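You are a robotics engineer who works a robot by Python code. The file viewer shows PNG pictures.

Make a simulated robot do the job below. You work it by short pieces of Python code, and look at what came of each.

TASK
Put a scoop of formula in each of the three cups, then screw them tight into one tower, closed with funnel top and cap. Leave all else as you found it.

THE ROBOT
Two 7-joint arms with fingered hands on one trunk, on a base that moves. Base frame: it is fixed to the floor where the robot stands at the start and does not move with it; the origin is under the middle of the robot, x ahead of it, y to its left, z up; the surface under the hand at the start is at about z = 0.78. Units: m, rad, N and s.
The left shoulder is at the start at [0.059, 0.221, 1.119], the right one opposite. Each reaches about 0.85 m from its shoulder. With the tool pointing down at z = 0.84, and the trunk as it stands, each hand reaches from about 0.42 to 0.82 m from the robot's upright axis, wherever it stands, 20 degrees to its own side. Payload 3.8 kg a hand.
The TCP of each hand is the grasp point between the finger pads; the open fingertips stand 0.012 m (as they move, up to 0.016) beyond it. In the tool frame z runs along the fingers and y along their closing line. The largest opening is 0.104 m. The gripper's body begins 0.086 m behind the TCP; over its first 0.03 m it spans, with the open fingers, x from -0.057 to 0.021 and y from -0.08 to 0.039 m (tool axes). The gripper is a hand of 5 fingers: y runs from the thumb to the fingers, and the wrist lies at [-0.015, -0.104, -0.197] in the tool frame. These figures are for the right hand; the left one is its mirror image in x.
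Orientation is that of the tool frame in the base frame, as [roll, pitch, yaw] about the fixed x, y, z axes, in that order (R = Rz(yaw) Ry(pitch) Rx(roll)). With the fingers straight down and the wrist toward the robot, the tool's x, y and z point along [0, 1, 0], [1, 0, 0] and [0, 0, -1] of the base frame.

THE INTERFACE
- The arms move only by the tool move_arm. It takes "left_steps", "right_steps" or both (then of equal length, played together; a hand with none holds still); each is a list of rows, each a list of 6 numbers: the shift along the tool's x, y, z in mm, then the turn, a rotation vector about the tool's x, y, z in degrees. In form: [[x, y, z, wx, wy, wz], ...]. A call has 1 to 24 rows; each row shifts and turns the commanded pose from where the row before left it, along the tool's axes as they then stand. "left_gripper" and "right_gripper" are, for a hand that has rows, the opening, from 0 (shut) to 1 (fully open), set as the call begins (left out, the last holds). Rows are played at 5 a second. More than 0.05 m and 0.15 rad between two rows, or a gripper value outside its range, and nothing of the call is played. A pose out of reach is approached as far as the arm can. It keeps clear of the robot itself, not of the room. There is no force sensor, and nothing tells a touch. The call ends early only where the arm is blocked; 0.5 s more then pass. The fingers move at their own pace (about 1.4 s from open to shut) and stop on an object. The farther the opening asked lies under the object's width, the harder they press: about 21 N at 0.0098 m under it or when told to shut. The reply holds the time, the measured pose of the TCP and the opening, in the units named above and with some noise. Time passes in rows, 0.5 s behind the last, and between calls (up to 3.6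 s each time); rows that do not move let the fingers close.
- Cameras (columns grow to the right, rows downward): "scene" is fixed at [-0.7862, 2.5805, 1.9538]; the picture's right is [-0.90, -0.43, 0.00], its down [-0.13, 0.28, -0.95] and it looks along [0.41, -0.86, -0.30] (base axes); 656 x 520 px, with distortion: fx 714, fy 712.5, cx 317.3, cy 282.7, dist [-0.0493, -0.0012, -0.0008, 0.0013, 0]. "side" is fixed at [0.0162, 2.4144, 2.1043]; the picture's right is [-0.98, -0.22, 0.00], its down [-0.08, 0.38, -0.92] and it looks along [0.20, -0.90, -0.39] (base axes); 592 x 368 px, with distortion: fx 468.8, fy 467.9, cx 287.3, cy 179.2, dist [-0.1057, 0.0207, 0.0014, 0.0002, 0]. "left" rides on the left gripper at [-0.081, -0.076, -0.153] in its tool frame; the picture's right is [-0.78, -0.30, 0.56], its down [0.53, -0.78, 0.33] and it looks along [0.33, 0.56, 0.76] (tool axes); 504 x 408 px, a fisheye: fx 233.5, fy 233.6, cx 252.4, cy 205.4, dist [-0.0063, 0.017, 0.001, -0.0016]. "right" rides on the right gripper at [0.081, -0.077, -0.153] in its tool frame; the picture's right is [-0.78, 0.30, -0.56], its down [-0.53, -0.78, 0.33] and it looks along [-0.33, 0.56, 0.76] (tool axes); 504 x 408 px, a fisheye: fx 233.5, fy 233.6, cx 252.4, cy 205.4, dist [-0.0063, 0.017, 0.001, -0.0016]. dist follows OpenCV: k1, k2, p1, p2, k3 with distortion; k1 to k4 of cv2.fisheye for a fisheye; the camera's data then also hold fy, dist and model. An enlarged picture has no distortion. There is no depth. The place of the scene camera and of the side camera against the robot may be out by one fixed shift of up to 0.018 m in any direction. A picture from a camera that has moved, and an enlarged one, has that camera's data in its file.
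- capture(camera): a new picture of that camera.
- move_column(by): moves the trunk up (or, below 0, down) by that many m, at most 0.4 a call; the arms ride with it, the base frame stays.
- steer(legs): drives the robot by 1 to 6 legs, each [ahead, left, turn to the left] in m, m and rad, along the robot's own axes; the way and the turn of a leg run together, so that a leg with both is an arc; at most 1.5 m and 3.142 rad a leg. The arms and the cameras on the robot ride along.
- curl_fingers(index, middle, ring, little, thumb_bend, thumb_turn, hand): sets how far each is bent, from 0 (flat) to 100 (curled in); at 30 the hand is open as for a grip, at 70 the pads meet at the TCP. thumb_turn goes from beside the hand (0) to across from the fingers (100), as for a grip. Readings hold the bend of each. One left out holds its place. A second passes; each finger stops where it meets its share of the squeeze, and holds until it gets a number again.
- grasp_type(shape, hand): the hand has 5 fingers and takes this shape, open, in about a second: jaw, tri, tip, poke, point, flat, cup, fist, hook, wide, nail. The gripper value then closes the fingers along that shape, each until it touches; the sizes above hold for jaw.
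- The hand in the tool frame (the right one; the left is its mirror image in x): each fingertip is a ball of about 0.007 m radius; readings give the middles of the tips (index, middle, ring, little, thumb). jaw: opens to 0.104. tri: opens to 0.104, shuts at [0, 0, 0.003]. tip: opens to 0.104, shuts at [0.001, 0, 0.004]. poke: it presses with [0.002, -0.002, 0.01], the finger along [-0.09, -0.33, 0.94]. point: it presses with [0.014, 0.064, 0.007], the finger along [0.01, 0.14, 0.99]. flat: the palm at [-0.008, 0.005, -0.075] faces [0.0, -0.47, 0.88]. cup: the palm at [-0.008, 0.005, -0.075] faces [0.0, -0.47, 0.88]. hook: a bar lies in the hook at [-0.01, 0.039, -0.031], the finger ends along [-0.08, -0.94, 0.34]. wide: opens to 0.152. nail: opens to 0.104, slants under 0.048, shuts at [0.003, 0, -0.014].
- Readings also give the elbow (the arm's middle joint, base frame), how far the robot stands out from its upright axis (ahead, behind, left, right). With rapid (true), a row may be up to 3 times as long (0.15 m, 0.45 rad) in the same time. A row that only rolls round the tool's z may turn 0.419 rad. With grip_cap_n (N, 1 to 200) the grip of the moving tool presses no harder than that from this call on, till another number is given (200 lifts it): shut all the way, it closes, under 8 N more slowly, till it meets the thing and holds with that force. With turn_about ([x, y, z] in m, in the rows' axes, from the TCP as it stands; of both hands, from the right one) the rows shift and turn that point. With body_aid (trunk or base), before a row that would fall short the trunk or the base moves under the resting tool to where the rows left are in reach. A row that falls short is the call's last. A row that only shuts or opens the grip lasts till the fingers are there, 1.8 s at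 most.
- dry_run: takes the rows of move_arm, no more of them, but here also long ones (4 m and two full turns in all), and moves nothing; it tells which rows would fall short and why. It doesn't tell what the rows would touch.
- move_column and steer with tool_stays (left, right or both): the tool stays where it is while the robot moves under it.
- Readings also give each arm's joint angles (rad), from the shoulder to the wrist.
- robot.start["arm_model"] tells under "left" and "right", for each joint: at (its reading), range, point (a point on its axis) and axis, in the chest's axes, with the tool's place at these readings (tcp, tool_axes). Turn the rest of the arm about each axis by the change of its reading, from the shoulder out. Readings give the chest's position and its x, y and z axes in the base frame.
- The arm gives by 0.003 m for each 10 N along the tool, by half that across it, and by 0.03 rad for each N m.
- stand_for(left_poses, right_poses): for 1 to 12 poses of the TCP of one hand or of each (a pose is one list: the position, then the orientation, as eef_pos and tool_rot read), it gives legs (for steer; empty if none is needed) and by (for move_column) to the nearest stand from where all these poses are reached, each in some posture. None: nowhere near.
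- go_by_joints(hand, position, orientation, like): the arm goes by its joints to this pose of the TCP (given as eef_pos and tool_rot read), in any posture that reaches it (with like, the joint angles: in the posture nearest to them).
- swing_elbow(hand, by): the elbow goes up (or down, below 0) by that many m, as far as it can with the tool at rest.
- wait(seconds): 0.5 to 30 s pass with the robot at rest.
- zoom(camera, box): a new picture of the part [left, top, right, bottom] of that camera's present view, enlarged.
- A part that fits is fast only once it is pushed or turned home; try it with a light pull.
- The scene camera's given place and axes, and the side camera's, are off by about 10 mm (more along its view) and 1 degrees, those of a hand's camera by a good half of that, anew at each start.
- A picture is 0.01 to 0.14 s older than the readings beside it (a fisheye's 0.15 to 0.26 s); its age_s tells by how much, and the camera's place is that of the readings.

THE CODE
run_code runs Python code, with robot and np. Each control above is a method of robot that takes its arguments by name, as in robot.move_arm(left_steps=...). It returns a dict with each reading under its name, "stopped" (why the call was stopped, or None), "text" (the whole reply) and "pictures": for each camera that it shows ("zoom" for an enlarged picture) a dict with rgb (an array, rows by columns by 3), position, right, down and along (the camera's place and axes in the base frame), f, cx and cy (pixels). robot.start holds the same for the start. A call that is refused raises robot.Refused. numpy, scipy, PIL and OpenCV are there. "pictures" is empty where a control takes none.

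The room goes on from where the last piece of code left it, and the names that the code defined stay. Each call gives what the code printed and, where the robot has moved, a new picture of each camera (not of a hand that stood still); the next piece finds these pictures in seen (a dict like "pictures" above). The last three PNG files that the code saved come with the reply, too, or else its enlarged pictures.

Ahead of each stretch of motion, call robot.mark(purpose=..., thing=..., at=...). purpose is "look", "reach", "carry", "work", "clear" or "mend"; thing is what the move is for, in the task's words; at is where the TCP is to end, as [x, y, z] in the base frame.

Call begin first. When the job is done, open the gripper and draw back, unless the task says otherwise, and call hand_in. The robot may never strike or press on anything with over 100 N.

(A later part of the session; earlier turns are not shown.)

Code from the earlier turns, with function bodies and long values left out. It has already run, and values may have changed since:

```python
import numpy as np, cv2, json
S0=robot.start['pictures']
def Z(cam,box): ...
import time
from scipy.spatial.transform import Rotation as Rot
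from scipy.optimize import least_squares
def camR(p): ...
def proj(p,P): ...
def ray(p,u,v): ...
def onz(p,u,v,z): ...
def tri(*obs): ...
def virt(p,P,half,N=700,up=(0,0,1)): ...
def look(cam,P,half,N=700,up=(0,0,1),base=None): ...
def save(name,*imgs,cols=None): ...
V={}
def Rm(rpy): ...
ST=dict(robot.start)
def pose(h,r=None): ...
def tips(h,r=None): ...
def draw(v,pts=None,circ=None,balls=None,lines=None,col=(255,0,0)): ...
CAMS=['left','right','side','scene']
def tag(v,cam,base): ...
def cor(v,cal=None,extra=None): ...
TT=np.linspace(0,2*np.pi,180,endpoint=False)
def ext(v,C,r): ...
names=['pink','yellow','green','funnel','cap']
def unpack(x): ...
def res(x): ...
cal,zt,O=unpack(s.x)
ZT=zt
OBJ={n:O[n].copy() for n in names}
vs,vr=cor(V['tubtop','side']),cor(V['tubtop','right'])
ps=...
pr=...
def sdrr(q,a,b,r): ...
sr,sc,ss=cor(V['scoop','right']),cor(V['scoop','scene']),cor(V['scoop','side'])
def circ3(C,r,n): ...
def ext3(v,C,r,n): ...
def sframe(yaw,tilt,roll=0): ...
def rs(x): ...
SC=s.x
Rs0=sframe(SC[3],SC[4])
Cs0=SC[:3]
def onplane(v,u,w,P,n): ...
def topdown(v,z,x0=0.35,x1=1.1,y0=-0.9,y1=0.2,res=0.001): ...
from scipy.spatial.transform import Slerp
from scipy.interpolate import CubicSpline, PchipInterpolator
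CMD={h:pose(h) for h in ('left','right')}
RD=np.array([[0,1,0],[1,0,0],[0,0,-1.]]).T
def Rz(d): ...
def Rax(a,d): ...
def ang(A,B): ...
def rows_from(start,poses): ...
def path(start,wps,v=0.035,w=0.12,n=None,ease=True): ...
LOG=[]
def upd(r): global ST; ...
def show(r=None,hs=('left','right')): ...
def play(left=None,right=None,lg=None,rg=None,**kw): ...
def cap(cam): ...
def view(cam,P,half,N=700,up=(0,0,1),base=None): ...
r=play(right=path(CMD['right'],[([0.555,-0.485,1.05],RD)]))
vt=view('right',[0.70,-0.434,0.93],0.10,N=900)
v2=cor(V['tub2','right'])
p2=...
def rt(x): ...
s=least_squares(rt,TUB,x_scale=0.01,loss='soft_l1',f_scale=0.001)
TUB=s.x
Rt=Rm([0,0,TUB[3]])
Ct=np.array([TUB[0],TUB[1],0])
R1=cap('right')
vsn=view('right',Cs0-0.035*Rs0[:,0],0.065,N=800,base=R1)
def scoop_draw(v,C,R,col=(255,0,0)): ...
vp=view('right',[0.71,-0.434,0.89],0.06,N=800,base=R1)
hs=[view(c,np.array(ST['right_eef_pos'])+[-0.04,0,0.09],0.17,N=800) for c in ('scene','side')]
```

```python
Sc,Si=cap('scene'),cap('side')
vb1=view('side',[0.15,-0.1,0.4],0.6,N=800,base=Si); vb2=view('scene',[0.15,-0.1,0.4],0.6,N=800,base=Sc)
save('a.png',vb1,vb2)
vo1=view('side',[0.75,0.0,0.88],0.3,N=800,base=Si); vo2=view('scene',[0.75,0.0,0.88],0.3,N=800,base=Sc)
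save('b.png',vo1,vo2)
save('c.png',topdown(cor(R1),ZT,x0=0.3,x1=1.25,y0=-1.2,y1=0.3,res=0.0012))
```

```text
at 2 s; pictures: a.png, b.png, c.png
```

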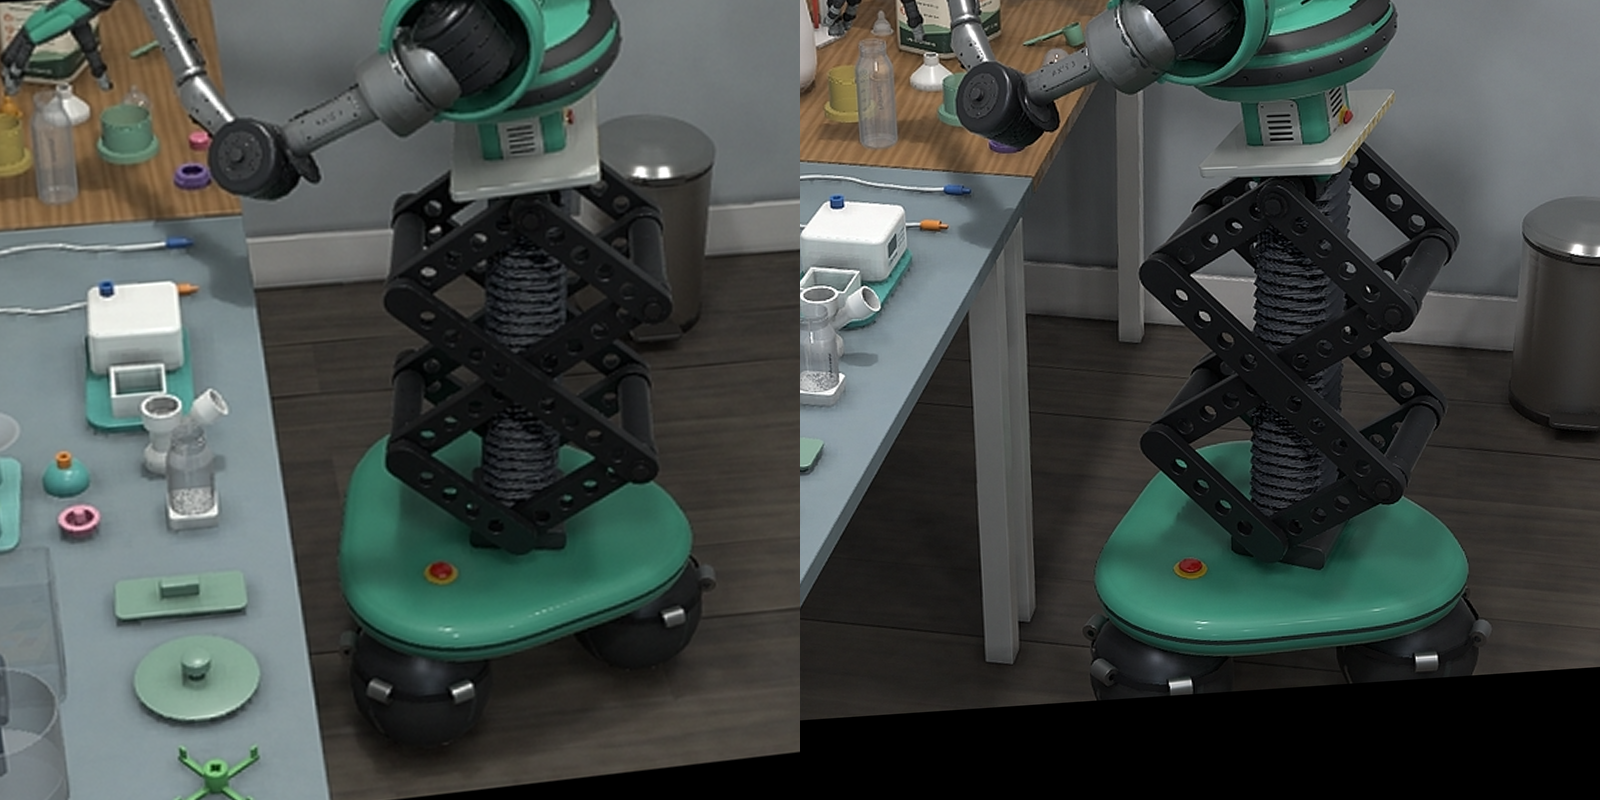

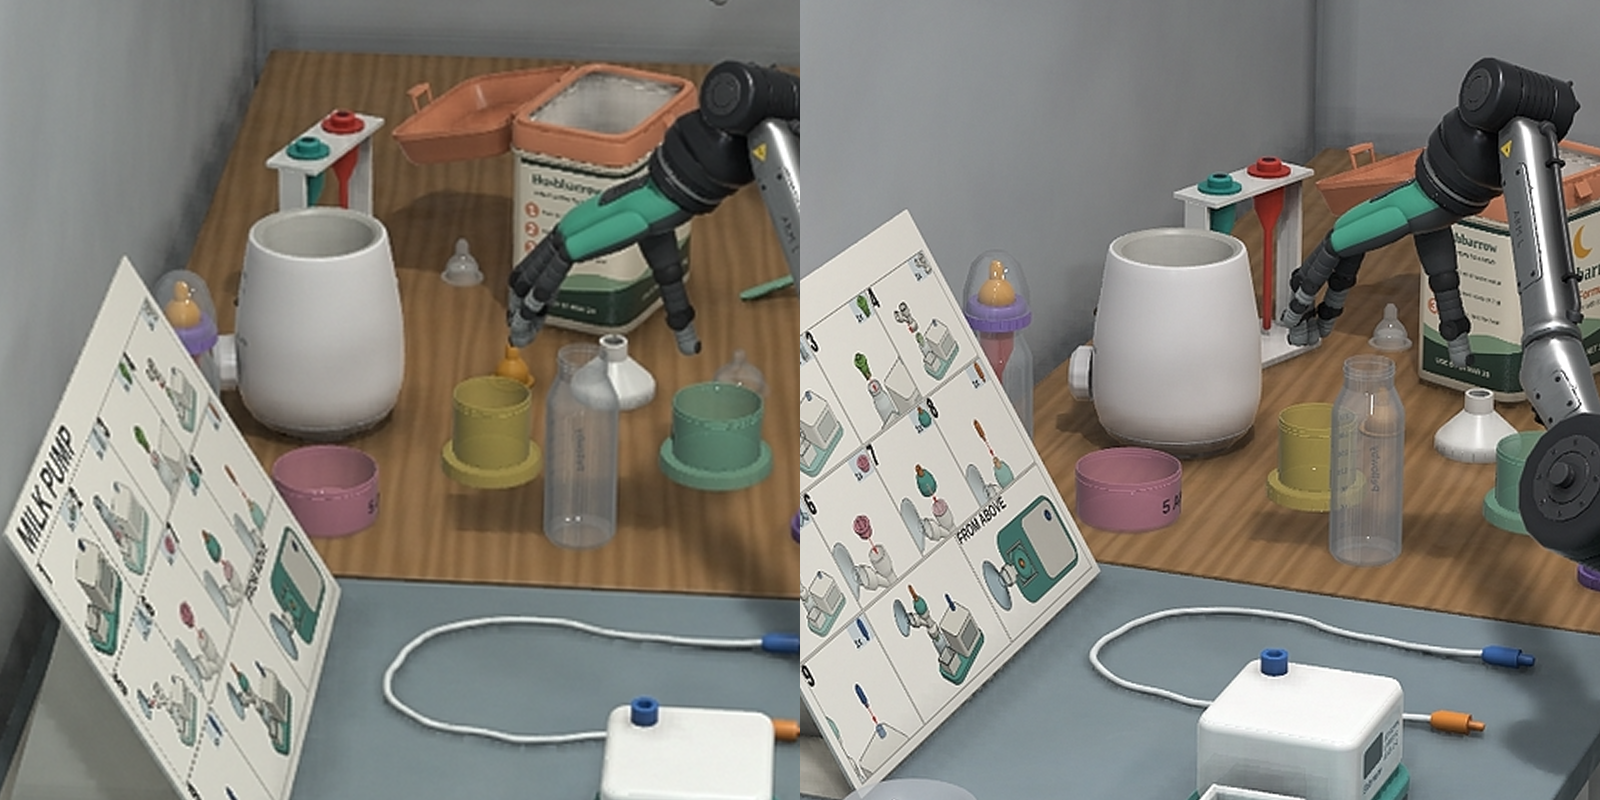

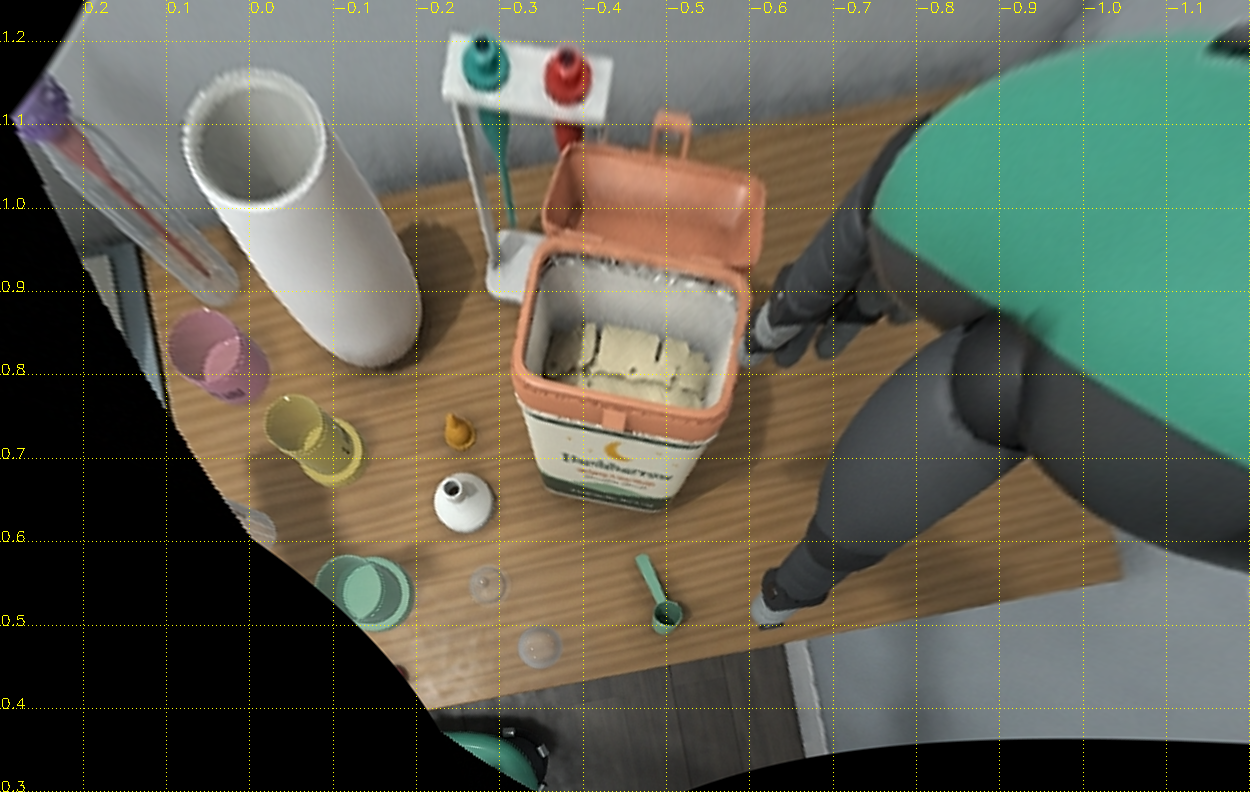

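```python
a,b=cor(vo1),cor(vo2); l0=cor(S0['left']); r1=cor(R1)
print('poster top R',tri((a,125,256),(b,107,209),(l0,102,116)))
print('poster bot R',tri((a,341,590),(b,299,572)))
print('poster top L',onz(a,2,528,1.0))
print('bottle top',tri((a,583,355),(b,570,363),(l0,275,224)),'bot',onz(a,580,535,ZT),onz(b,567,552,ZT))
print('warmer top',tri((a,317,233),(b,378,245),(l0,287,36),(r1,134,36)))
print('medicine top',tri((a,180,272),(b,197,250),(l0,178,84)))
print('rack',tri((a,267,161),(b,373,193)),tri((a,384,119),(b,515,166)))
print('lid',tri((a,393,134),(b,517,186)),'latch',tri((a,420,87),(b,562,147)))
a,b=cor(vb1),cor(vb2)
print('legs',onz(b,200,660,0),onz(b,222,618,0),onz(b,330,340,0))
print('scissor',tri((a,400,298),(b,355,272)),'plate',tri((a,450,193),(b,402,167)),'ball',tri((a,420,680),(b,362,690)))
# arm model
AM=robot.start['arm_model']
def fk(h,q):
    m=AM[h]; R=np.eye(3); t=np.zeros(3); pts=[]; axs=[]
    for i in range(7):
        p=np.array(m['point'][i]); a=np.array(m['axis'][i]); a=a/np.linalg.norm(a)
        pts.append(R@p+t); axs.append(R@a)
        th=q[i]-m['at'][i]; K=np.array([[0,-a[2],a[1]],[a[2],0,-a[0]],[-a[1],a[0],0]]); Ri=np.eye(3)+np.sin(th)*K+(1-np.cos(th))*K@K
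        t=t+R@(p-Ri@p); R=R@Ri
    return R@np.array(m['tcp'])+t,R@np.array(m['tool_axes']).T,np.array(pts),np.array(axs)
def chest(r=None):
    r=r or ST; return np.array(r['chest position']),np.array(r['chest axes']).T
def chest_at(x,y,hd,dz=0):
    R=Rz(hd); return np.array([x,y,0])+R@np.array([0.023,0,1.1257+dz]),R@Rax([0,1,0],10)
def ik(h,P,R,q0,ch=None,iters=60,center=0.05):
    c,C=ch or chest(); Pd=C.T@(np.array(P)-c); Rd=C.T@R; q=np.array(q0,float); rg=np.array(AM[h]['range']); mid=rg.mean(1); hw=(rg[:,1]-rg[:,0])/2
    for it in range(iters):
        p,Rc,pts,axs=fk(h,q); e=np.r_[Pd-p,0.25*Rot.from_matrix(Rd@Rc.T).as_rotvec()]
        J=np.r_[np.cross(axs,p-pts).T,0.25*axs.T]; Ji=J.T@np.linalg.inv(J@J.T+1e-4*np.eye(6))
        dq=Ji@e
        if it<iters-8: dq=dq+(np.eye(7)-Ji@J)@(-center*8*((q-mid)/hw)**5/hw)
        n=np.abs(dq).max(); 
        if n>0.3: dq*=0.3/n
        q=np.clip(q+dq,rg[:,0]+0.01,rg[:,1]-0.01)
    p,Rc,pts,axs=fk(h,q); err=np.linalg.norm(np.r_[Pd-p,0.25*Rot.from_matrix(Rd@Rc.T).as_rotvec()])
    return q,err,np.minimum(q-rg[:,0],rg[:,1]-q),pts@C.T+c
c,C=chest(); p,R,pts,_=fk('right',ST['right_joint angles']); print(C@p+c,ST['right_eef_pos'])
for h in ('left','right'):
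    p,R,pts,axs=fk(h,AM[h]['at']); print(h,(pts[4:]-p)@R,axs[6]@R)
# hand joints in the tool frame, from the side and scene views
a,b=cor(V['h2','side']),cor(V['h2','scene']); p,R=pose('right')
for n,ua,ub in [('idxMCP',(226,412),(240,408)),('idxPIP',(198,514),(201,508)),('idxDIP',(183,564),(188,558)),('idxTip',(175,596),(184,586)),('midPIP',(157,487),(178,479)),('midDIP',(154,552),(176,545)),('thCMC',(362,393),(363,388)),('thMCP',(404,490),(399,491)),('thIP',(425,557),(421,563)),('thTip',(442,604),(437,611)),('cam',(469,275),(422,260)),('j6',(543,175),(527,173))]:
    X,e=tri((a,*ua),(b,*ub)); print(n,(X-p)@R,e,'plane x=.01',(onplane(a,*ua,p+0.01*R[:,0],R[:,0])-p)@R)
```

```text
poster top R (array([0.9029, 0.1599, 1.0456]), [0.0006, 0.0007, 0.0007])
poster bot R (array([0.7553, 0.1328, 0.7856]), [0.0006, 0.0006])
poster top L [0.8659 0.487  1.    ]
bottle top (array([ 0.6108, -0.0094,  0.9313]), [0.0008, 0.0006, 0.0007]) bot [ 0.6115 -0.0114  0.78  ] [ 0.6136 -0.0166  0.78  ]
warmer top (array([ 0.8612, -0.1536,  0.937 ]), [0.003, 0.0042, 0.0024, 0.0045])
medicine top (array([0.9097, 0.0315, 0.9764]), [0.0017, 0.0026, 0.0042])
rack (array([ 0.9537, -0.2976,  0.9324]), [0.0006, 0.0006]) (array([ 0.8885, -0.4184,  0.9333]), [0.0017, 0.0017])
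lid (array([ 0.8775, -0.4048,  0.9235]), [0.0009, 0.0009]) latch (array([ 0.875 , -0.4775,  0.9396]), [0.0006, 0.0006])
legs [0.4002 0.1064 0.    ] [ 0.4142 -0.0098  0.    ] [ 0.6026 -0.973   0.    ]
scissor (array([0.1373, 0.1218, 0.7118]), [0.0001, 0.0001]) plate (array([0.0725, 0.1212, 0.8716]), [0.0014, 0.0014]) ball (array([0.1096, 0.1593, 0.0629]), [0.0087, 0.0087])
[ 0.5562 -0.4832  1.0519] [0.5542, -0.4828, 1.0502]
left [[ 0.1516 -0.2084 -0.0548]
 [ 0.015  -0.1045 -0.1973]
 [ 0.015  -0.0713 -0.1533]] [ 0.0001 -0.6018 -0.7986]
right [[-0.0922 -0.3086 -0.2432]
 [-0.015  -0.1044 -0.1972]
 [-0.015  -0.0714 -0.1534]] [-0.      0.6018  0.7987]
idxMCP [-0.0057  0.0365 -0.0778] [0.0008, 0.0008] plane x=.01 [ 0.01    0.0332 -0.0838]
idxPIP [ 0.0151  0.0452 -0.0378] [0.0012, 0.0012] plane x=.01 [ 0.01    0.0459 -0.0372]
idxDIP [ 0.0127  0.0525 -0.0141] [0.001, 0.001] plane x=.01 [ 0.01    0.0527 -0.0141]
idxTip [0.0089 0.0566 0.0009] [0.0001, 0.0001] plane x=.01 [0.01   0.0564 0.0007]
midPIP [-0.0093  0.0677 -0.0415] [0.0002, 0.0002] plane x=.01 [ 0.01    0.0636 -0.0484]
midDIP [-0.012   0.0699 -0.011 ] [0.0, 0.0] plane x=.01 [ 0.01    0.0653 -0.0189]
thCMC [ 0.0041 -0.0247 -0.094 ] [0.0005, 0.0005] plane x=.01 [ 0.01   -0.0255 -0.0954]
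thMCP [ 0.0067 -0.0429 -0.0518] [0.0, 0.0] plane x=.01 [ 0.01   -0.0435 -0.053 ]
thIP [ 0.0007 -0.0509 -0.0197] [0.0002, 0.0002] plane x=.01 [ 0.01   -0.0525 -0.0233]
thTip [ 0.0005 -0.0583  0.001 ] [0.0001, 0.0001] plane x=.01 [ 0.01   -0.0599 -0.0024]
cam [ 0.0764 -0.082  -0.1708] [0.0001, 0.0001] plane x=.01 [ 0.01   -0.0714 -0.1501]
j6 [ 0.016  -0.1037 -0.1973] [0.0002, 0.0002] plane x=.01 [ 0.01   -0.1027 -0.1953]
at 2 s; pictures: none, as the robot has not moved
```

```python
def seg(a,b,r0,r1,n): return [np.r_[np.array(a)+(np.array(b)-np.array(a))*t,r0+(r1-r0)*t] for t in np.linspace(0,1,n)]
def hand_spheres(h,w=0.004,curl=True):
    k=w/0.104; S=[]
    def mix(a,b): return np.array(a)*(1-k)+np.array(b)*k
    F=[[(0.011,0.033,-0.080),mix((0.009,0.022,-0.036),(0.010,0.046,-0.037)),mix((0.007,0.014,-0.013),(0.009,0.053,-0.014)),mix((0.006,0.007,0.004),(0.006,0.058,0.003))],
       [(-0.010,0.036,-0.081),mix((-0.010,0.039,-0.031),(-0.010,0.068,-0.042)),mix((-0.011,0.022,-0.007),(-0.012,0.069,-0.012)),mix((-0.011,0.007,0.004),(-0.011,0.059,0.004))],
       [(-0.029,0.031,-0.081),mix((-0.029,0.036,-0.034),(-0.029,0.062,-0.044)),mix((-0.028,0.022,-0.011),(-0.028,0.066,-0.017)),mix((-0.027,0.008,0.0),(-0.028,0.06,0.0))],
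       [(-0.046,0.022,-0.083),mix((-0.045,0.026,-0.046),(-0.045,0.045,-0.052)),mix((-0.043,0.018,-0.027),(-0.044,0.053,-0.034)),mix((-0.042,0.01,-0.012),(-0.043,0.057,-0.019))],
       [(0.004,-0.025,-0.094),mix((0.003,-0.027,-0.048),(0.003,-0.043,-0.052)),mix((0.001,-0.018,-0.018),(0.001,-0.051,-0.02)),mix((0,-0.008,0.003),(0,-0.059,0.002))]]
    for i,f in enumerate(F):
        r0=0.015 if i==4 else 0.010
        S+=seg(f[0],f[1],r0,r0-0.001,6)+seg(f[1],f[2],0.0095,0.009,4)+seg(f[2],f[3],0.0085,0.0078,4)
    for x in (0.009,-0.008,-0.026,-0.043): S+=seg((x,0.026,-0.086),(x*0.7-0.005,-0.04,-0.118),0.015,0.016,6)
    S+=seg((-0.015,-0.058,-0.136),(-0.015,-0.08,-0.165),0.035,0.036,3)+[np.r_[-0.015,-0.1045,-0.197,0.045]]+[np.r_[0.085,-0.084,-0.163,0.024]]+seg((0.02,-0.085,-0.17),(0.07,-0.085,-0.17),0.012,0.012,3)
    S=np.array(S)
    if h=='left': S[:,0]*=-1
    return S
def sd_cyl(P,c,r,z0,z1):
    d=np.stack([np.hypot(P[:,0]-c[0],P[:,1]-c[1])-r,np.abs(P[:,2]-(z0+z1)/2)-(z1-z0)/2],1)
    return np.linalg.norm(np.maximum(d,0),axis=1)+np.minimum(d.max(1),0)
def sd_box(P,c,hs,R):
    d=np.abs((P-np.array(c))@R)-hs; return np.linalg.norm(np.maximum(d,0),axis=1)+np.minimum(d.max(1),0)
def sd_tub(P):
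    q=(P-Ct)@Rt; s=sdrr(q[:,:2],TUB[4],TUB[5],TUB[6])
    d=np.stack([np.abs(s-0.0055)-0.0055,np.abs(P[:,2]-(ZT+TUB[2])/2)-(TUB[2]-ZT)/2],1)
    return np.linalg.norm(np.maximum(d,0),axis=1)+np.minimum(d.max(1),0)
Rtab=Rz(10.2)
pa,pb=np.array([0.7553,0.1328,0.7856]),np.array([0.9029,0.1599,1.0456]); e1=(pb-pa)/np.linalg.norm(pb-pa); e2=Rtab[:,1]; Rp=np.array([e1,e2,np.cross(e1,e2)]).T
OBS={'table':lambda P:sd_box(P,np.array([0.365,0.02,ZT-0.02])+Rtab@[0.31,0.4,0],[0.31,1.5,0.02],Rtab),
 'bottle':lambda P:sd_cyl(P,(0.611,-0.010),0.026,ZT,0.932),'warmer':lambda P:sd_cyl(P,(0.861,-0.154),0.066,ZT,0.938),
 'med':lambda P:sd_cyl(P,(0.91,0.032),0.027,ZT,0.977),'poster':lambda P:sd_box(P,(pa+pb)/2+0.21*e2,[0.15,0.21,0.004],Rp),
 'rack':lambda P:sd_box(P,(0.925,-0.357,0.865),[0.045,0.075,0.085],Rt),'tub':sd_tub,'lid':lambda P:sd_box(P,Ct+Rt@[0.118,0,0.92],[0.062,0.08,0.035],Rt),
 'purple':lambda P:sd_cyl(P,(0.433,-0.063),0.028,ZT,0.80),'teat1':lambda P:sd_cyl(P,(0.548,-0.285),0.024,ZT,0.823),'teat2':lambda P:sd_cyl(P,(0.475,-0.349),0.027,ZT,0.825),'teat3':lambda P:sd_cyl(P,(0.731,-0.253),0.018,ZT,0.812),
 'pump':lambda P:sd_box(P,(0.47,0.42,0.82),[0.07,0.12,0.045],Rtab)}
for n in names: OBS[n]=(lambda n:lambda P:np.minimum(sd_cyl(P,OBJ[n][:2],OBJ[n][3],ZT,ZT+OBJ[n][2]),sd_cyl(P,OBJ[n][:2],OBJ[n][4],ZT,ZT+(0.025 if n=='funnel' else 0.012))))(n)
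def clear(S,skip=()):
    o={n:float((f(S[:,:3])-S[:,3]).min()) for n,f in OBS.items() if n not in skip}; n=min(o,key=o.get); return round(o[n],4),n
def world(S,p,R): return np.c_[S[:,:3]@R.T+p,S[:,3]]
def arm_spheres(pts): return np.array(seg(pts[2],pts[3],0.05,0.045,4)+[np.r_[pts[3],0.068]]+seg(pts[3],pts[5],0.04,0.032,8))
# scoop in the left tool frame
GR=np.array([[0,0,1],[-1,0,0],[0,-1,0.]]).T; GP=np.array([0.0025,-0.002,0.073])
def scoop_spheres():
    S=[]
    for z,r in ((-0.001,0.0145),(-0.015,0.013),(-0.029,0.0118)):
        S+=[np.r_[r*np.cos(t),r*np.sin(t),z,0.001] for t in np.linspace(0,2*np.pi,16,endpoint=False)]
    S+=seg((-0.015,0,-0.002),(-0.08,0,-0.002),0.005,0.006,10); return np.array(S)
SS=scoop_spheres()
def tcp_of(C,Rs): R=Rs@GR.T; return np.array(C)-R@GP,R
ua=-Rt[:,1]; AZ=np.degrees(np.arctan2(ua[1],ua[0])); ZP=0.903
def tub_pose(u,z,th,v=0,az=0): return np.array([TUB[0],TUB[1],z])+u*ua+v*Rt[:,0],sframe(np.radians(AZ+az),-np.radians(th))
HL=hand_spheres('left')
for th in (90,80,70,60,55,50,45,40,35):
    row=[]
    for z in (ZP-0.016,ZP-0.008,ZP,ZP+0.01,ZP+0.02,ZP+0.04):
        ok=[]
        for u in np.arange(-0.06,0.07,0.002):
            C,Rs=tub_pose(u,z,th); p,R=tcp_of(C,Rs); S=np.r_[world(HL,p,R),world(SS,C,Rs)]
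            if (sd_tub(S[:,:3])-S[:,3]).min()>0.004: ok.append(u)
        row.append((round(min(ok),3),round(max(ok),3)) if ok else None)
    print(th,[None if a is None else tuple(map(float,a)) for a in row])
```

```text
90 [(-0.03, 0.046), (-0.034, 0.05), (-0.034, 0.058), (-0.034, 0.06), (-0.034, 0.062), (-0.034, 0.062)]
80 [None, (-0.018, 0.062), (-0.032, 0.062), (-0.032, 0.062), (-0.032, 0.062), (-0.032, 0.062)]
70 [None, None, (-0.006, 0.06), (-0.032, 0.06), (-0.032, 0.06), (-0.032, 0.06)]
60 [None, None, None, (0.008, 0.056), (-0.032, 0.056), (-0.032, 0.056)]
55 [None, None, None, (0.03, 0.056), (0.004, 0.056), (-0.032, 0.056)]
50 [None, None, None, None, (0.028, 0.054), (-0.034, 0.054)]
45 [None, None, None, None, (0.048, 0.054), (-0.034, 0.054)]
40 [None, None, None, None, None, (-0.028, 0.052)]
35 [None, None, None, None, None, (-0.022, -0.02)]
at 2 s; pictures: none, as the robot has not moved
```

```python
def finger_spheres(f,r0=0.010): return seg(f[0],f[1],r0,r0-0.001,6)+seg(f[1],f[2],0.0095,0.009,4)+seg(f[2],f[3],0.0085,0.0078,4)
def hand_tri(h,w=0.004):
    S=hand_spheres('right',w)
    S[28:42]=finger_spheres([(-0.029,0.031,-0.081),(-0.029,0.008,-0.038),(-0.028,-0.016,-0.046),(-0.027,-0.018,-0.064)])
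    S[42:56]=finger_spheres([(-0.046,0.022,-0.083),(-0.045,0.003,-0.050),(-0.043,-0.016,-0.056),(-0.042,-0.018,-0.072)])
    if h=='left': S[:,0]*=-1
    return S
def study(GR_,GP_,H,ths=(90,75,60,50,40,30),zs=(-0.016,-0.005,0.01)):
    for th in ths:
        row=[]
        for z in zs:
            best=None
            for v in (-0.02,-0.01,0,0.008,0.016,0.022):
                ok=[]
                for u in np.arange(-0.06,0.07,0.003):
                    C,Rs=tub_pose(u,ZP+z,th,v); R=Rs@GR_.T; p=C-R@GP_; S=np.r_[world(H,p,R),world(SS,C,Rs)]
                    if (sd_tub(S[:,:3])-S[:,3]).min()>0.004: ok.append(u)
                if ok and (best is None or len(ok)>best[0]): best=(len(ok),round(float(min(ok)),3),round(float(max(ok)),3),v)
            row.append(best and best[1:])
        print('  ',th,row)
HT=hand_tri('left')
print('flat'); study(GR,GP,HT)
def edge(al,side):   # side -1: index side of the left hand
    a=np.radians(al); sx=np.array([side*np.sin(a),0,np.cos(a)]); sz=np.array([side*np.cos(a),0,-np.sin(a)])
    return np.array([sx,np.cross(sz,sx),sz]).T,np.array([0.001,0,0.001])+0.068*sx+0.002*sz
for al,sd_ in ((30,-1),(45,-1),(60,-1),(45,1)):
    print('edge',al,sd_); study(*edge(al,sd_),hand_tri('left',0.013))
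```

```text
flat
   90 [(-0.03, 0.045, -0.02), (-0.033, 0.051, -0.02), (-0.033, 0.06, -0.02)]
   75 [(0.003, 0.06, -0.02), (-0.012, 0.06, -0.02), (-0.033, 0.06, -0.02)]
   60 [(0.039, 0.057, -0.02), (0.033, 0.057, -0.02), (0.009, 0.057, -0.02)]
   50 [None, (0.054, 0.054, -0.02), (0.045, 0.054, -0.02)]
   40 [None, None, None]
   30 [None, None, None]
edge 30 -1
   90 [(-0.033, 0.042, -0.01), (-0.033, 0.048, -0.01), (-0.033, 0.06, -0.02)]
   75 [(-0.027, 0.06, -0.01), (-0.027, 0.06, -0.01), (-0.033, 0.06, -0.02)]
   60 [(-0.009, 0.057, -0.01), (-0.009, 0.057, -0.01), (-0.012, 0.057, -0.02)]
   50 [None, (0.003, 0.054, -0.01), (0.0, 0.054, -0.01)]
   40 [None, None, (0.012, 0.051, -0.01)]
   30 [None, None, None]
edge 45 -1
   90 [(-0.033, 0.03, -0.01), (-0.033, 0.045, -0.01), (-0.033, 0.06, -0.02)]
   75 [(-0.027, 0.057, -0.01), (-0.027, 0.06, -0.01), (-0.033, 0.06, -0.02)]
   60 [(-0.009, 0.057, -0.01), (-0.009, 0.057, -0.01), (-0.015, 0.057, -0.02)]
   50 [None, (0.0, 0.054, -0.01), (0.0, 0.054, -0.01)]
   40 [None, (0.009, 0.051, -0.01), (0.009, 0.051, -0.01)]
   30 [None, None, (0.021, 0.051, -0.01)]
edge 60 -1
   90 [(-0.033, 0.009, 0), (-0.033, 0.033, -0.01), (-0.033, 0.06, -0.02)]
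   75 [(-0.027, 0.045, -0.01), (-0.03, 0.057, -0.01), (-0.033, 0.06, -0.02)]
   60 [None, (-0.009, 0.057, -0.01), (-0.021, 0.057, -0.02)]
   50 [None, (0.0, 0.054, -0.01), (0.0, 0.054, -0.01)]
   40 [None, None, (0.009, 0.051, -0.01)]
   30 [None, None, (0.015, 0.051, -0.01)]
edge 45 1
   90 [(-0.033, -0.018, 0.008), (-0.033, 0.042, 0), (-0.033, 0.06, -0.01)]
   75 [(-0.03, 0.018, 0.008), (-0.03, 0.06, 0), (-0.033, 0.06, -0.02)]
   60 [(-0.012, 0.057, 0.008), (-0.012, 0.057, 0), (-0.015, 0.057, -0.01)]
   50 [(-0.003, 0.054, 0.008), (-0.003, 0.054, 0.008), (-0.003, 0.054, 0)]
   40 [None, (0.009, 0.051, 0.008), (0.006, 0.051, 0)]
   30 [None, None, (0.018, 0.051, 0.008)]
at 2 s; pictures: none, as the robot has not moved
```

```python
def hand_pen(h='left',kf=0.25):
    So=hand_tri('right',0.104*kf); Sx=hand_tri('right',0.0)
    S=So.copy(); S[56:70]=finger_spheres([(0.004,-0.025,-0.094),(0.003,-0.022,-0.048),(0.001,-0.011,-0.018),(0,0.003,-0.001)],0.015)
    if h=='left': S[:,0]*=-1
    return S
HP=hand_pen()
def grip_pen(gam,y0=0.011,L=0.071):
    g=np.radians(gam); sx=np.array([0,-np.sin(g),np.cos(g)]); sz=np.array([0,-np.cos(g),-np.sin(g)])
    return np.array([sx,np.cross(sz,sx),sz]).T,np.array([0.0025,y0,0.002])+L*sx+0.002*sz
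GR,GP=grip_pen(8)
study(GR,GP,HP,ths=(90,75,60,55,50,45,40,30))
def pour_pose(n,az,tilt,roll=0,hz=0.012,back=0.004):
    # pitch 'tilt' towards azimuth az; 'roll' turns the scoop about its own mouth axis
    Rs=sframe(np.radians(az),-np.radians(tilt))@Rz(roll); d=np.array([np.cos(np.radians(az)),np.sin(np.radians(az)),0])
    low=sframe(np.radians(az),-np.radians(tilt))[:,0]*0.015
    lip=np.array([OBJ[n][0],OBJ[n][1],ZT+OBJ[n][2]+hz])-back*d
    return lip-low,Rs
for n in ('pink','yellow','green'):
    for tilt in (135,145,155):
        o=[]
        for az in range(90,271,15):
            C,Rs=pour_pose(n,az,tilt); p,R=tcp_of(C,Rs); c=clear(world(HP,p,R)); o.append(f'{az}:{c[0]*1000:.0f}{c[1][:2]}')
        print(n,tilt,' '.join(o))
```

```text
90 [(-0.033, 0.042, -0.02), (-0.033, 0.054, -0.02), (-0.033, 0.06, -0.02)]
   75 [(-0.009, 0.06, -0.02), (-0.018, 0.06, -0.02), (-0.033, 0.06, -0.02)]
   60 [(0.027, 0.057, -0.02), (0.018, 0.057, -0.02), (-0.003, 0.057, -0.02)]
   55 [(0.036, 0.054, -0.02), (0.033, 0.054, -0.02), (0.009, 0.054, -0.02)]
   50 [(0.045, 0.054, -0.02), (0.042, 0.054, -0.02), (0.027, 0.054, -0.02)]
   45 [None, (0.051, 0.054, -0.02), (0.045, 0.054, -0.02)]
   40 [None, None, None]
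   30 [None, None, None]
pink 135 90:-39po 105:0po 120:26po 135:53po 150:43bo 165:15bo 180:-23bo 195:-40bo 210:2bo 225:42ye 240:44wa 255:8wa 270:-29wa
pink 145 90:-20po 105:-20po 120:18po 135:45ta 150:45ta 165:24bo 180:-23bo 195:-37bo 210:-10gr 225:-2gr 240:1fu 255:6wa 270:-33wa
pink 155 90:-19po 105:-46po 120:-7ta 135:-7ta 150:-7ta 165:-7ta 180:-24bo 195:-36bo 210:-51gr 225:-22gr 240:-35fu 255:-37te 270:-34wa
yellow 135 90:52bo 105:22bo 120:-11bo 135:-21bo 150:-14bo 165:-9bo 180:18bo 195:46bo 210:69ye 225:40tu 240:-26tu 255:-28tu 270:-32tu
yellow 145 90:27po 105:23bo 120:-10bo 135:-35bo 150:-28bo 165:-12bo 180:20bo 195:38gr 210:40gr 225:26te 240:-26tu 255:-20tu 270:-40tu
yellow 155 90:1po 105:16ta 120:-11bo 135:-34bo 150:-27bo 165:-10bo 180:-3pu 195:2gr 210:5te 225:-21te 240:-25tu 255:-17tu 270:-36tu
green 135 90:2bo 105:32bo 120:58bo 135:67gr 150:67gr 165:67gr 180:67gr 195:67gr 210:67gr 225:67gr 240:67gr 255:59tu 270:-3tu
green 145 90:-2bo 105:30bo 120:60gr 135:60gr 150:60gr 165:60gr 180:60gr 195:60gr 210:60gr 225:54te 240:45te 255:35te 270:-5tu
green 155 90:-7bo 105:8ta 120:8ta 135:11ta 150:47ta 165:53gr 180:53gr 195:53gr 210:53gr 225:29te 240:13te 255:-6te 270:-6tu
at 2 s; pictures: none, as the robot has not moved
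```

```python
JL=np.array([0,0.6018,0.7986])
def pour_seq(n,az,tilt=143,N=10,sgn=1,hz=0.012,frac=1.0):
    # from level (wrist on side az) pronate about the last joint's axis while that axis flattens
    R0_=sframe(np.radians(az+180),0)@GR.T; j0=R0_@JL; d=np.array([np.cos(np.radians(az)),np.sin(np.radians(az)),0]); side=np.cross([0,0,1.],-d)
    e0=np.degrees(np.arcsin(-j0[2])); R1_=pour_pose(n,az,tilt)[1]@GR.T; e1_=np.degrees(np.arcsin(-(R1_@JL)[2]))
    out=[]
    for t in np.linspace(0,1,N+1):
        R=Rax(side,(e1_-e0)*t)@R0_@Rax(JL,sgn*180*frac*t); Rs=R@GR
        nz=Rs[:,2]; tl=np.degrees(np.arccos(np.clip(nz[2],-1,1))); dn=np.array([0,0,-1.])+nz[2]*nz; dn=dn/max(np.linalg.norm(dn),1e-6)
        hd=np.r_[nz[:2],0]/max(np.linalg.norm(nz[:2]),1e-6); k=min(1,tl/45)
        C=np.array([OBJ[n][0],OBJ[n][1],0])-k*(0.004*hd+0.015*np.r_[dn[:2],0])
        low=(SS[:48,:3]@Rs.T)[:,2].min(); C[2]=ZT+OBJ[n][2]+hz-low
        out.append((C,Rs))
    return out
def tub_seq(v=0,az=0): return [tub_pose(u,z,th,v,az) for u,z,th in [(-0.02,1.0,70),(-0.03,0.92,88),(-0.01,0.888,80),(0.045,0.888,55),(0.052,0.92,45),(0.05,0.96,25),(0.04,1.01,0)]]
def track(h,poses,q0,ch,skip=()):
    q=np.array(q0); out=[]
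    for p,R in poses:
        q,e,m,pts=ik(h,p,R,q,ch,iters=22); out.append((q.copy(),e,m,clear(arm_spheres(pts),skip),pts))
    return out
for sg in (1,-1):
    C,Rs=pour_seq('green',150,sgn=sg)[5]; p,R=tcp_of(C,Rs); print(sg,'camera height mid pour',(R@[-0.081,-0.077,-0.153])[2])
qL=np.array(ST['left_joint angles'])
ho=(np.array([0.50,-0.25,0.97]),sframe(np.radians(-90),0)); qh,e,m,pts=ik('left',*tcp_of(*ho),qL); print('handover',qh,e,pts[3])
t0=time.time()
for st in [(0.10,-0.25,-20),(0.05,-0.35,-20),(0.12,-0.40,0),(0.12,-0.35,-10),(0.08,-0.2,-30),(0.15,-0.5,10)]:
  for dz in (0,0.1):
    ch=chest_at(*st,dz); o=track('left',[tcp_of(*a) for a in tub_seq()[::-1]],qh,ch); print(st,dz,'tub err',round(max(a[1] for a in o),3),'margin',np.round(np.min([a[2] for a in o],0),2))
print(time.time()-t0)
```

```text
1 camera height mid pour 0.1302926535074361
-1 camera height mid pour -0.023334682234759777
handover [ 1.1862  0.1872 -0.9136  1.5775  1.3231 -1.3311  2.6677] 2.2290134705491786e-16 [0.3173 0.2525 0.9799]
(0.1, -0.25, -20) 0 tub err 0.031 margin [0.86 0.08 0.73 0.22 1.21 0.01 0.52]
(0.1, -0.25, -20) 0.1 tub err 0.02 margin [1.04 0.1  0.83 0.26 1.28 0.01 0.51]
(0.05, -0.35, -20) 0 tub err 0.001 margin [0.8  0.4  0.56 0.59 1.1  0.01 0.66]
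(0.05, -0.35, -20) 0.1 tub err 0.0 margin [0.97 0.42 0.68 0.61 1.16 0.08 0.64]
(0.12, -0.4, 0) 0 tub err 0.0 margin [0.77 0.13 0.63 0.69 1.07 0.02 0.67]
(0.12, -0.4, 0) 0.1 tub err 0.0 margin [0.95 0.15 0.68 0.71 1.16 0.09 0.64]
(0.12, -0.35, -10) 0 tub err 0.001 margin [0.72 0.24 0.53 0.77 1.02 0.01 0.53]
(0.12, -0.35, -10) 0.1 tub err 0.0 margin [0.9  0.26 0.6  0.79 1.16 0.07 0.51]
(0.08, -0.2, -30) 0 tub err 0.03 margin [0.92 0.12 0.64 0.1  1.24 0.01 0.5 ]
(0.08, -0.2, -30) 0.1 tub err 0.151 margin [1.13 0.01 0.79 0.01 1.29 0.05 0.49]
(0.15, -0.5, 10) 0 tub err 0.0 margin [0.7  0.27 0.58 1.03 0.99 0.13 0.71]
(0.15, -0.5, 10) 0.1 tub err 0.0 margin [0.89 0.28 0.61 1.07 1.09 0.17 0.63]
0.5743811130523682
at 2 s; pictures: none, as the robot has not moved
```

```python
def tub_seq(v=0,az=0): return [tub_pose(u,z,th,v,az) for u,z,th in [(-0.02,1.0,70),(-0.028,0.92,82),(-0.005,0.888,76),(0.045,0.888,55),(0.052,0.92,45),(0.05,0.96,25),(0.04,1.01,0)]]
def score(o):
    e=max(a[1] for a in o); m=np.min([a[2] for a in o],0); c=min(a[3][0] for a in o); return e,m,c
AZS={'pink':(135,150),'yellow':(195,215),'green':(125,150,180,210)}
PS={(n,az):[tcp_of(*a) for a in pour_seq(n,az,N=6)] for n in AZS for az in AZS[n]}
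for k,v in PS.items(): print(k,min(clear(world(HP,*a)) for a in v))
TS=[tcp_of(*a) for a in tub_seq()[::-1]]
t0=time.time(); RES=[]
for st in [(0.05,-0.35,-20),(0.0,-0.45,-20),(0.12,-0.40,0),(0.05,-0.45,-5),(0.12,-0.35,-10),(0.15,-0.5,10),(0.1,-0.55,10),(0.05,-0.55,0)]:
  for dz in (0.05,0.12):
    ch=chest_at(*st,dz); o=track('left',TS,qh,ch); e,m,c=score(o); line=f'{st} {dz} tub {e:.3f} {m.min():.2f}@{m.argmin()+1} |'
    for k,v in PS.items():
        pre=path(TS[0],[v[0]],n=4,ease=False)[::4]
        o2=track('left',pre+v,o[0][0],ch); e,m,c=score(o2); line+=f' {k[0][0]}{k[1]} '+(f'{m.min():.2f}@{m.argmin()+1},{c*100:.0f}' if e<0.003 else f'X{e*100:.0f}@{m.argmin()+1}')
    print(line)
print(time.time()-t0)
```

```text
('pink', 135) (-0.0186, 'poster')
('pink', 150) (-0.012, 'poster')
('yellow', 195) (-0.0348, 'bottle')
('yellow', 215) (0.0008, 'bottle')
('green', 125) (-0.0146, 'bottle')
('green', 150) (0.03, 'purple')
('green', 180) (0.0269, 'purple')
('green', 210) (0.0327, 'green')
(0.05, -0.35, -20) 0.05 tub 0.000 0.10@6 | p135 X8@4 p150 X0@5 y195 X50@2 y215 X17@7 g125 0.01@5,8 g150 X4@4 g180 X29@2 g210 X51@4
(0.05, -0.35, -20) 0.12 tub 0.000 0.15@6 | p135 X10@5 p150 X4@4 y195 X4@7 y215 X22@7 g125 X5@2 g150 0.13@4,11 g180 X56@2 g210 X32@7
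(0.0, -0.45, -20) 0.05 tub 0.000 0.14@6 | p135 X19@4 p150 X12@4 y195 X36@1 y215 X52@7 g125 0.02@3,8 g150 X8@2 g180 X3@4 g210 X36@1
(0.0, -0.45, -20) 0.12 tub 0.000 0.21@6 | p135 X22@4 p150 X14@4 y195 X51@2 y215 X12@7 g125 X4@1 g150 X7@2 g180 0.13@4,15 g210 X60@3
(0.12, -0.4, 0) 0.05 tub 0.000 0.12@6 | p135 X8@4 p150 X128@1 y195 X1@7 y215 X16@7 g125 X18@3 g150 X2@4 g180 X28@2 g210 X23@4
(0.12, -0.4, 0) 0.12 tub 0.000 0.16@6 | p135 X12@4 p150 X5@4 y195 X1@7 y215 X19@7 g125 X8@5 g150 X5@3 g180 X1@4 g210 X20@7
(0.05, -0.45, -5) 0.05 tub 0.000 0.15@6 | p135 X17@4 p150 X10@4 y195 X3@7 y215 X13@7 g125 X11@5 g150 X3@2 g180 X24@2 g210 X14@4
(0.05, -0.45, -5) 0.12 tub 0.000 0.21@6 | p135 X18@4 p150 X13@4 y195 0.01@7,8 y215 X16@7 g125 X6@5 g150 0.16@7,11 g180 X51@2 g210 X16@7
(0.12, -0.35, -10) 0.05 tub 0.000 0.11@6 | p135 X4@4 p150 0.32@5,7 y195 X5@7 y215 X19@7 g125 X2@3 g150 X11@4 g180 X32@2 g210 X30@4
(0.12, -0.35, -10) 0.12 tub 0.000 0.15@6 | p135 X7@4 p150 0.19@4,7 y195 X6@7 y215 X23@7 g125 X12@2 g150 X7@3 g180 X4@4 g210 X26@7
(0.15, -0.5, 10) 0.05 tub 0.000 0.21@6 | p135 X15@4 p150 X9@4 y195 X3@7 y215 X9@7 g125 0.05@5,8 g150 X7@3 g180 X12@2 g210 X13@4
(0.15, -0.5, 10) 0.12 tub 0.000 0.23@6 | p135 X18@4 p150 X12@4 y195 0.01@7,8 y215 X11@7 g125 0.22@5,8 g150 X19@2 g180 X41@3 g210 X7@7
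(0.1, -0.55, 10) 0.05 tub 0.000 0.21@6 | p135 X22@4 p150 X16@4 y195 X2@7 y215 X6@7 g125 0.31@6,8 g150 X33@5 g180 X15@2 g210 X7@7
(0.1, -0.55, 10) 0.12 tub 0.000 0.26@6 | p135 X24@4 p150 X18@6 y195 0.03@7,8 y215 X8@7 g125 0.21@6,8 g150 X9@5 g180 X52@3 g210 X4@7
(0.05, -0.55, 0) 0.05 tub 0.000 0.20@6 | p135 X24@4 p150 X18@6 y195 X2@7 y215 X5@7 g125 0.08@5,8 g150 X10@3 g180 X10@2 g210 X51@2
(0.05, -0.55, 0) 0.12 tub 0.005 0.25@4 | p135 X26@4 p150 X21@4 y195 0.03@7,8 y215 X6@7 g125 X1@4 g150 X18@1 g180 X21@2 g210 X6@7
11.071220636367798
at 2 s; pictures: none, as the robot has not moved
```

```python
HPR=hand_pen('right'); GP=GP*np.array([-1,1,1])
ua=Rt[:,1].copy(); AZ=np.degrees(np.arctan2(ua[1],ua[0]))
AZS={'pink':(222,235),'yellow':(205,222),'green':(225,245)}
def lifted(seq,h0=0.05):
    n=len(seq); return [(C+[0,0,h0*max(0,1-i/(0.4*(n-1)))],Rs) for i,(C,Rs) in enumerate(seq)]
PS={(n,az):[tcp_of(*a) for a in lifted(pour_seq(n,az,N=12,sgn=-1,tilt=140))] for n in AZS for az in AZS[n]}
for k,v in PS.items(): print(k,[clear(world(HPR,*a)) for a in v[::2]])
TS=[tcp_of(*a) for a in tub_seq()]
qR=np.array(ST['right_joint angles'])
t0=time.time()
for st in [(0.10,-0.2,10),(0.15,-0.2,10),(0.15,-0.15,10),(0.15,-0.25,10),(0.12,-0.15,0),(0.12,-0.25,20),(0.08,-0.1,0)]:
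  for dz in (0.0,0.08):
    ch=chest_at(*st,dz); pre=path(CMD['right'],[TS[0]],v=0.08,w=0.3,ease=False)[::2]
    o=track('right',pre,qR,ch); o=track('right',TS,o[-1][0],ch); e,m,c=score(o); line=f'{st} {dz} tub {e:.3f} {m.min():.2f}@{m.argmin()+1} |'
    for k,v in PS.items():
        pre=path(TS[-1],[v[0]],ease=False)[::3]
        o2=track('right',pre+v,o[-1][0],ch); e,m,c=score(o2[len(pre):]); line+=f' {k[0][0]}{k[1]} '+(f'{m.min():.2f}@{m.argmin()+1},{c*100:.0f}' if e<0.003 else f'X{e*100:.0f}@{m.argmin()+1}')
    print(line)
print(time.time()-t0)
```

```text
('pink', 222) [(0.031, 'bottle'), (0.003, 'yellow'), (-0.0226, 'warmer'), (-0.0352, 'warmer'), (-0.0293, 'warmer'), (-0.0002, 'warmer'), (0.0244, 'green')]
('pink', 235) [(0.0283, 'yellow'), (-0.0066, 'warmer'), (-0.0556, 'warmer'), (-0.061, 'warmer'), (-0.0607, 'warmer'), (-0.0239, 'warmer'), (0.0241, 'warmer')]
('yellow', 205) [(0.0639, 'green'), (0.0396, 'green'), (0.024, 'funnel'), (0.032, 'funnel'), (0.0578, 'yellow'), (0.0671, 'yellow'), (0.0576, 'green')]
('yellow', 222) [(0.0726, 'green'), (0.0507, 'funnel'), (0.0218, 'funnel'), (0.0362, 'tub'), (0.0457, 'tub'), (0.0671, 'yellow'), (0.0502, 'teat2')]
('green', 225) [(0.0751, 'green'), (0.041, 'teat1'), (0.0206, 'teat2'), (0.0251, 'teat1'), (0.0487, 'teat1'), (0.0653, 'green'), (0.0626, 'green')]
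('green', 245) [(0.0751, 'green'), (0.0347, 'teat1'), (0.0162, 'teat1'), (0.0251, 'teat1'), (0.0486, 'teat1'), (0.0653, 'green'), (0.055, 'teat2')]
(0.1, -0.2, 10) 0.0 tub 0.000 0.08@2 | p222 X26@2 p235 X22@2 y205 X48@2 y222 X11@2 g225 X16@4 g245 X10@4
(0.1, -0.2, 10) 0.08 tub 0.000 0.09@2 | p222 X32@2 p235 X30@2 y205 X30@2 y222 X11@2 g225 X7@4 g245 X37@4
(0.15, -0.2, 10) 0.0 tub 0.000 0.15@2 | p222 X23@2 p235 X20@2 y205 X49@2 y222 X39@7 g225 X41@4 g245 X15@4
(0.15, -0.2, 10) 0.08 tub 0.000 0.04@6 | p222 0.01@7,4 p235 0.22@7,2 y205 0.01@7,8 y222 0.17@7,6 g225 X29@4 g245 X12@4
(0.15, -0.15, 10) 0.0 tub 0.000 0.22@2 | p222 X18@2 p235 X13@2 y205 X49@2 y222 X33@7 g225 X36@4 g245 X15@4
(0.15, -0.15, 10) 0.08 tub 0.004 0.01@6 | p222 0.10@7,4 p235 0.25@7,3 y205 0.01@7,9 y222 0.19@4,6 g225 X33@2 g245 X8@4
(0.15, -0.25, 10) 0.0 tub 0.000 0.07@2 | p222 X29@2 p235 X27@2 y205 X47@2 y222 X19@2 g225 X19@4 g245 X21@4
(0.15, -0.25, 10) 0.08 tub 0.000 0.07@2 | p222 X38@2 p235 X32@2 y205 X38@2 y222 X19@2 g225 X9@4 g245 X4@4
(0.12, -0.15, 0) 0.0 tub 0.006 0.01@2 | p222 X29@2 p235 X33@2 y205 X29@2 y222 X12@2 g225 X24@4 g245 X39@4
(0.12, -0.15, 0) 0.08 tub 0.000 0.15@6 | p222 0.07@7,4 p235 0.18@7,4 y205 0.01@7,9 y222 0.21@7,6 g225 X7@4 g245 X1@7
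(0.12, -0.25, 20) 0.0 tub 0.000 0.19@2 | p222 X21@2 p235 X19@2 y205 X54@2 y222 X40@7 g225 X40@4 g245 X14@4
(0.12, -0.25, 20) 0.08 tub 0.008 0.01@6 | p222 0.01@7,4 p235 0.22@7,2 y205 X3@7 y222 0.11@7,6 g225 X32@4 g245 X19@4
(0.08, -0.1, 0) 0.0 tub 0.018 0.01@2 | p222 X27@2 p235 X48@2 y205 X15@2 y222 X7@2 g225 X21@4 g245 X28@5
(0.08, -0.1, 0) 0.08 tub 0.020 0.01@2 | p222 X32@2 p235 X51@2 y205 X17@2 y222 X10@2 g225 X5@4 g245 X37@5
11.683818578720093
at 2 s; pictures: none, as the robot has not moved
```

```python
for h in ('left','right'):
    p,R,pts,axs=fk(h,np.zeros(7)); print(h,'tcp',p,'\n',np.round(R,3),'\n',np.round(np.c_[pts,axs],3))
```

```text
left tcp [ 0.0046  0.2062 -0.8402] 
 [[ 0.     0.799 -0.602]
 [ 1.    -0.     0.   ]
 [ 0.    -0.602 -0.799]] 
 [[ 0.04   0.152  0.     0.    -1.     0.   ]
 [ 0.04   0.221  0.     1.     0.     0.   ]
 [ 0.04   0.221 -0.087 -0.     0.     1.   ]
 [ 0.069  0.221 -0.292 -0.    -1.     0.   ]
 [ 0.04   0.221 -0.397 -0.    -0.     1.   ]
 [ 0.04   0.221 -0.62  -0.    -1.    -0.   ]
 [ 0.04   0.221 -0.675 -0.     0.     1.   ]]
right tcp [ 0.0049 -0.2062 -0.8402] 
 [[ 0.     0.799 -0.601]
 [ 1.    -0.    -0.   ]
 [-0.    -0.601 -0.799]] 
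 [[ 0.04  -0.152  0.     0.    -1.     0.   ]
 [ 0.04  -0.221  0.    -1.     0.    -0.   ]
 [ 0.04  -0.221 -0.087  0.    -0.    -1.   ]
 [ 0.069 -0.221 -0.292 -0.    -1.     0.   ]
 [ 0.04  -0.221 -0.397  0.001 -0.    -1.   ]
 [ 0.04  -0.221 -0.62  -0.    -1.     0.   ]
 [ 0.04  -0.221 -0.675  0.    -0.    -1.   ]]
at 2 s; pictures: none, as the robot has not moved
```

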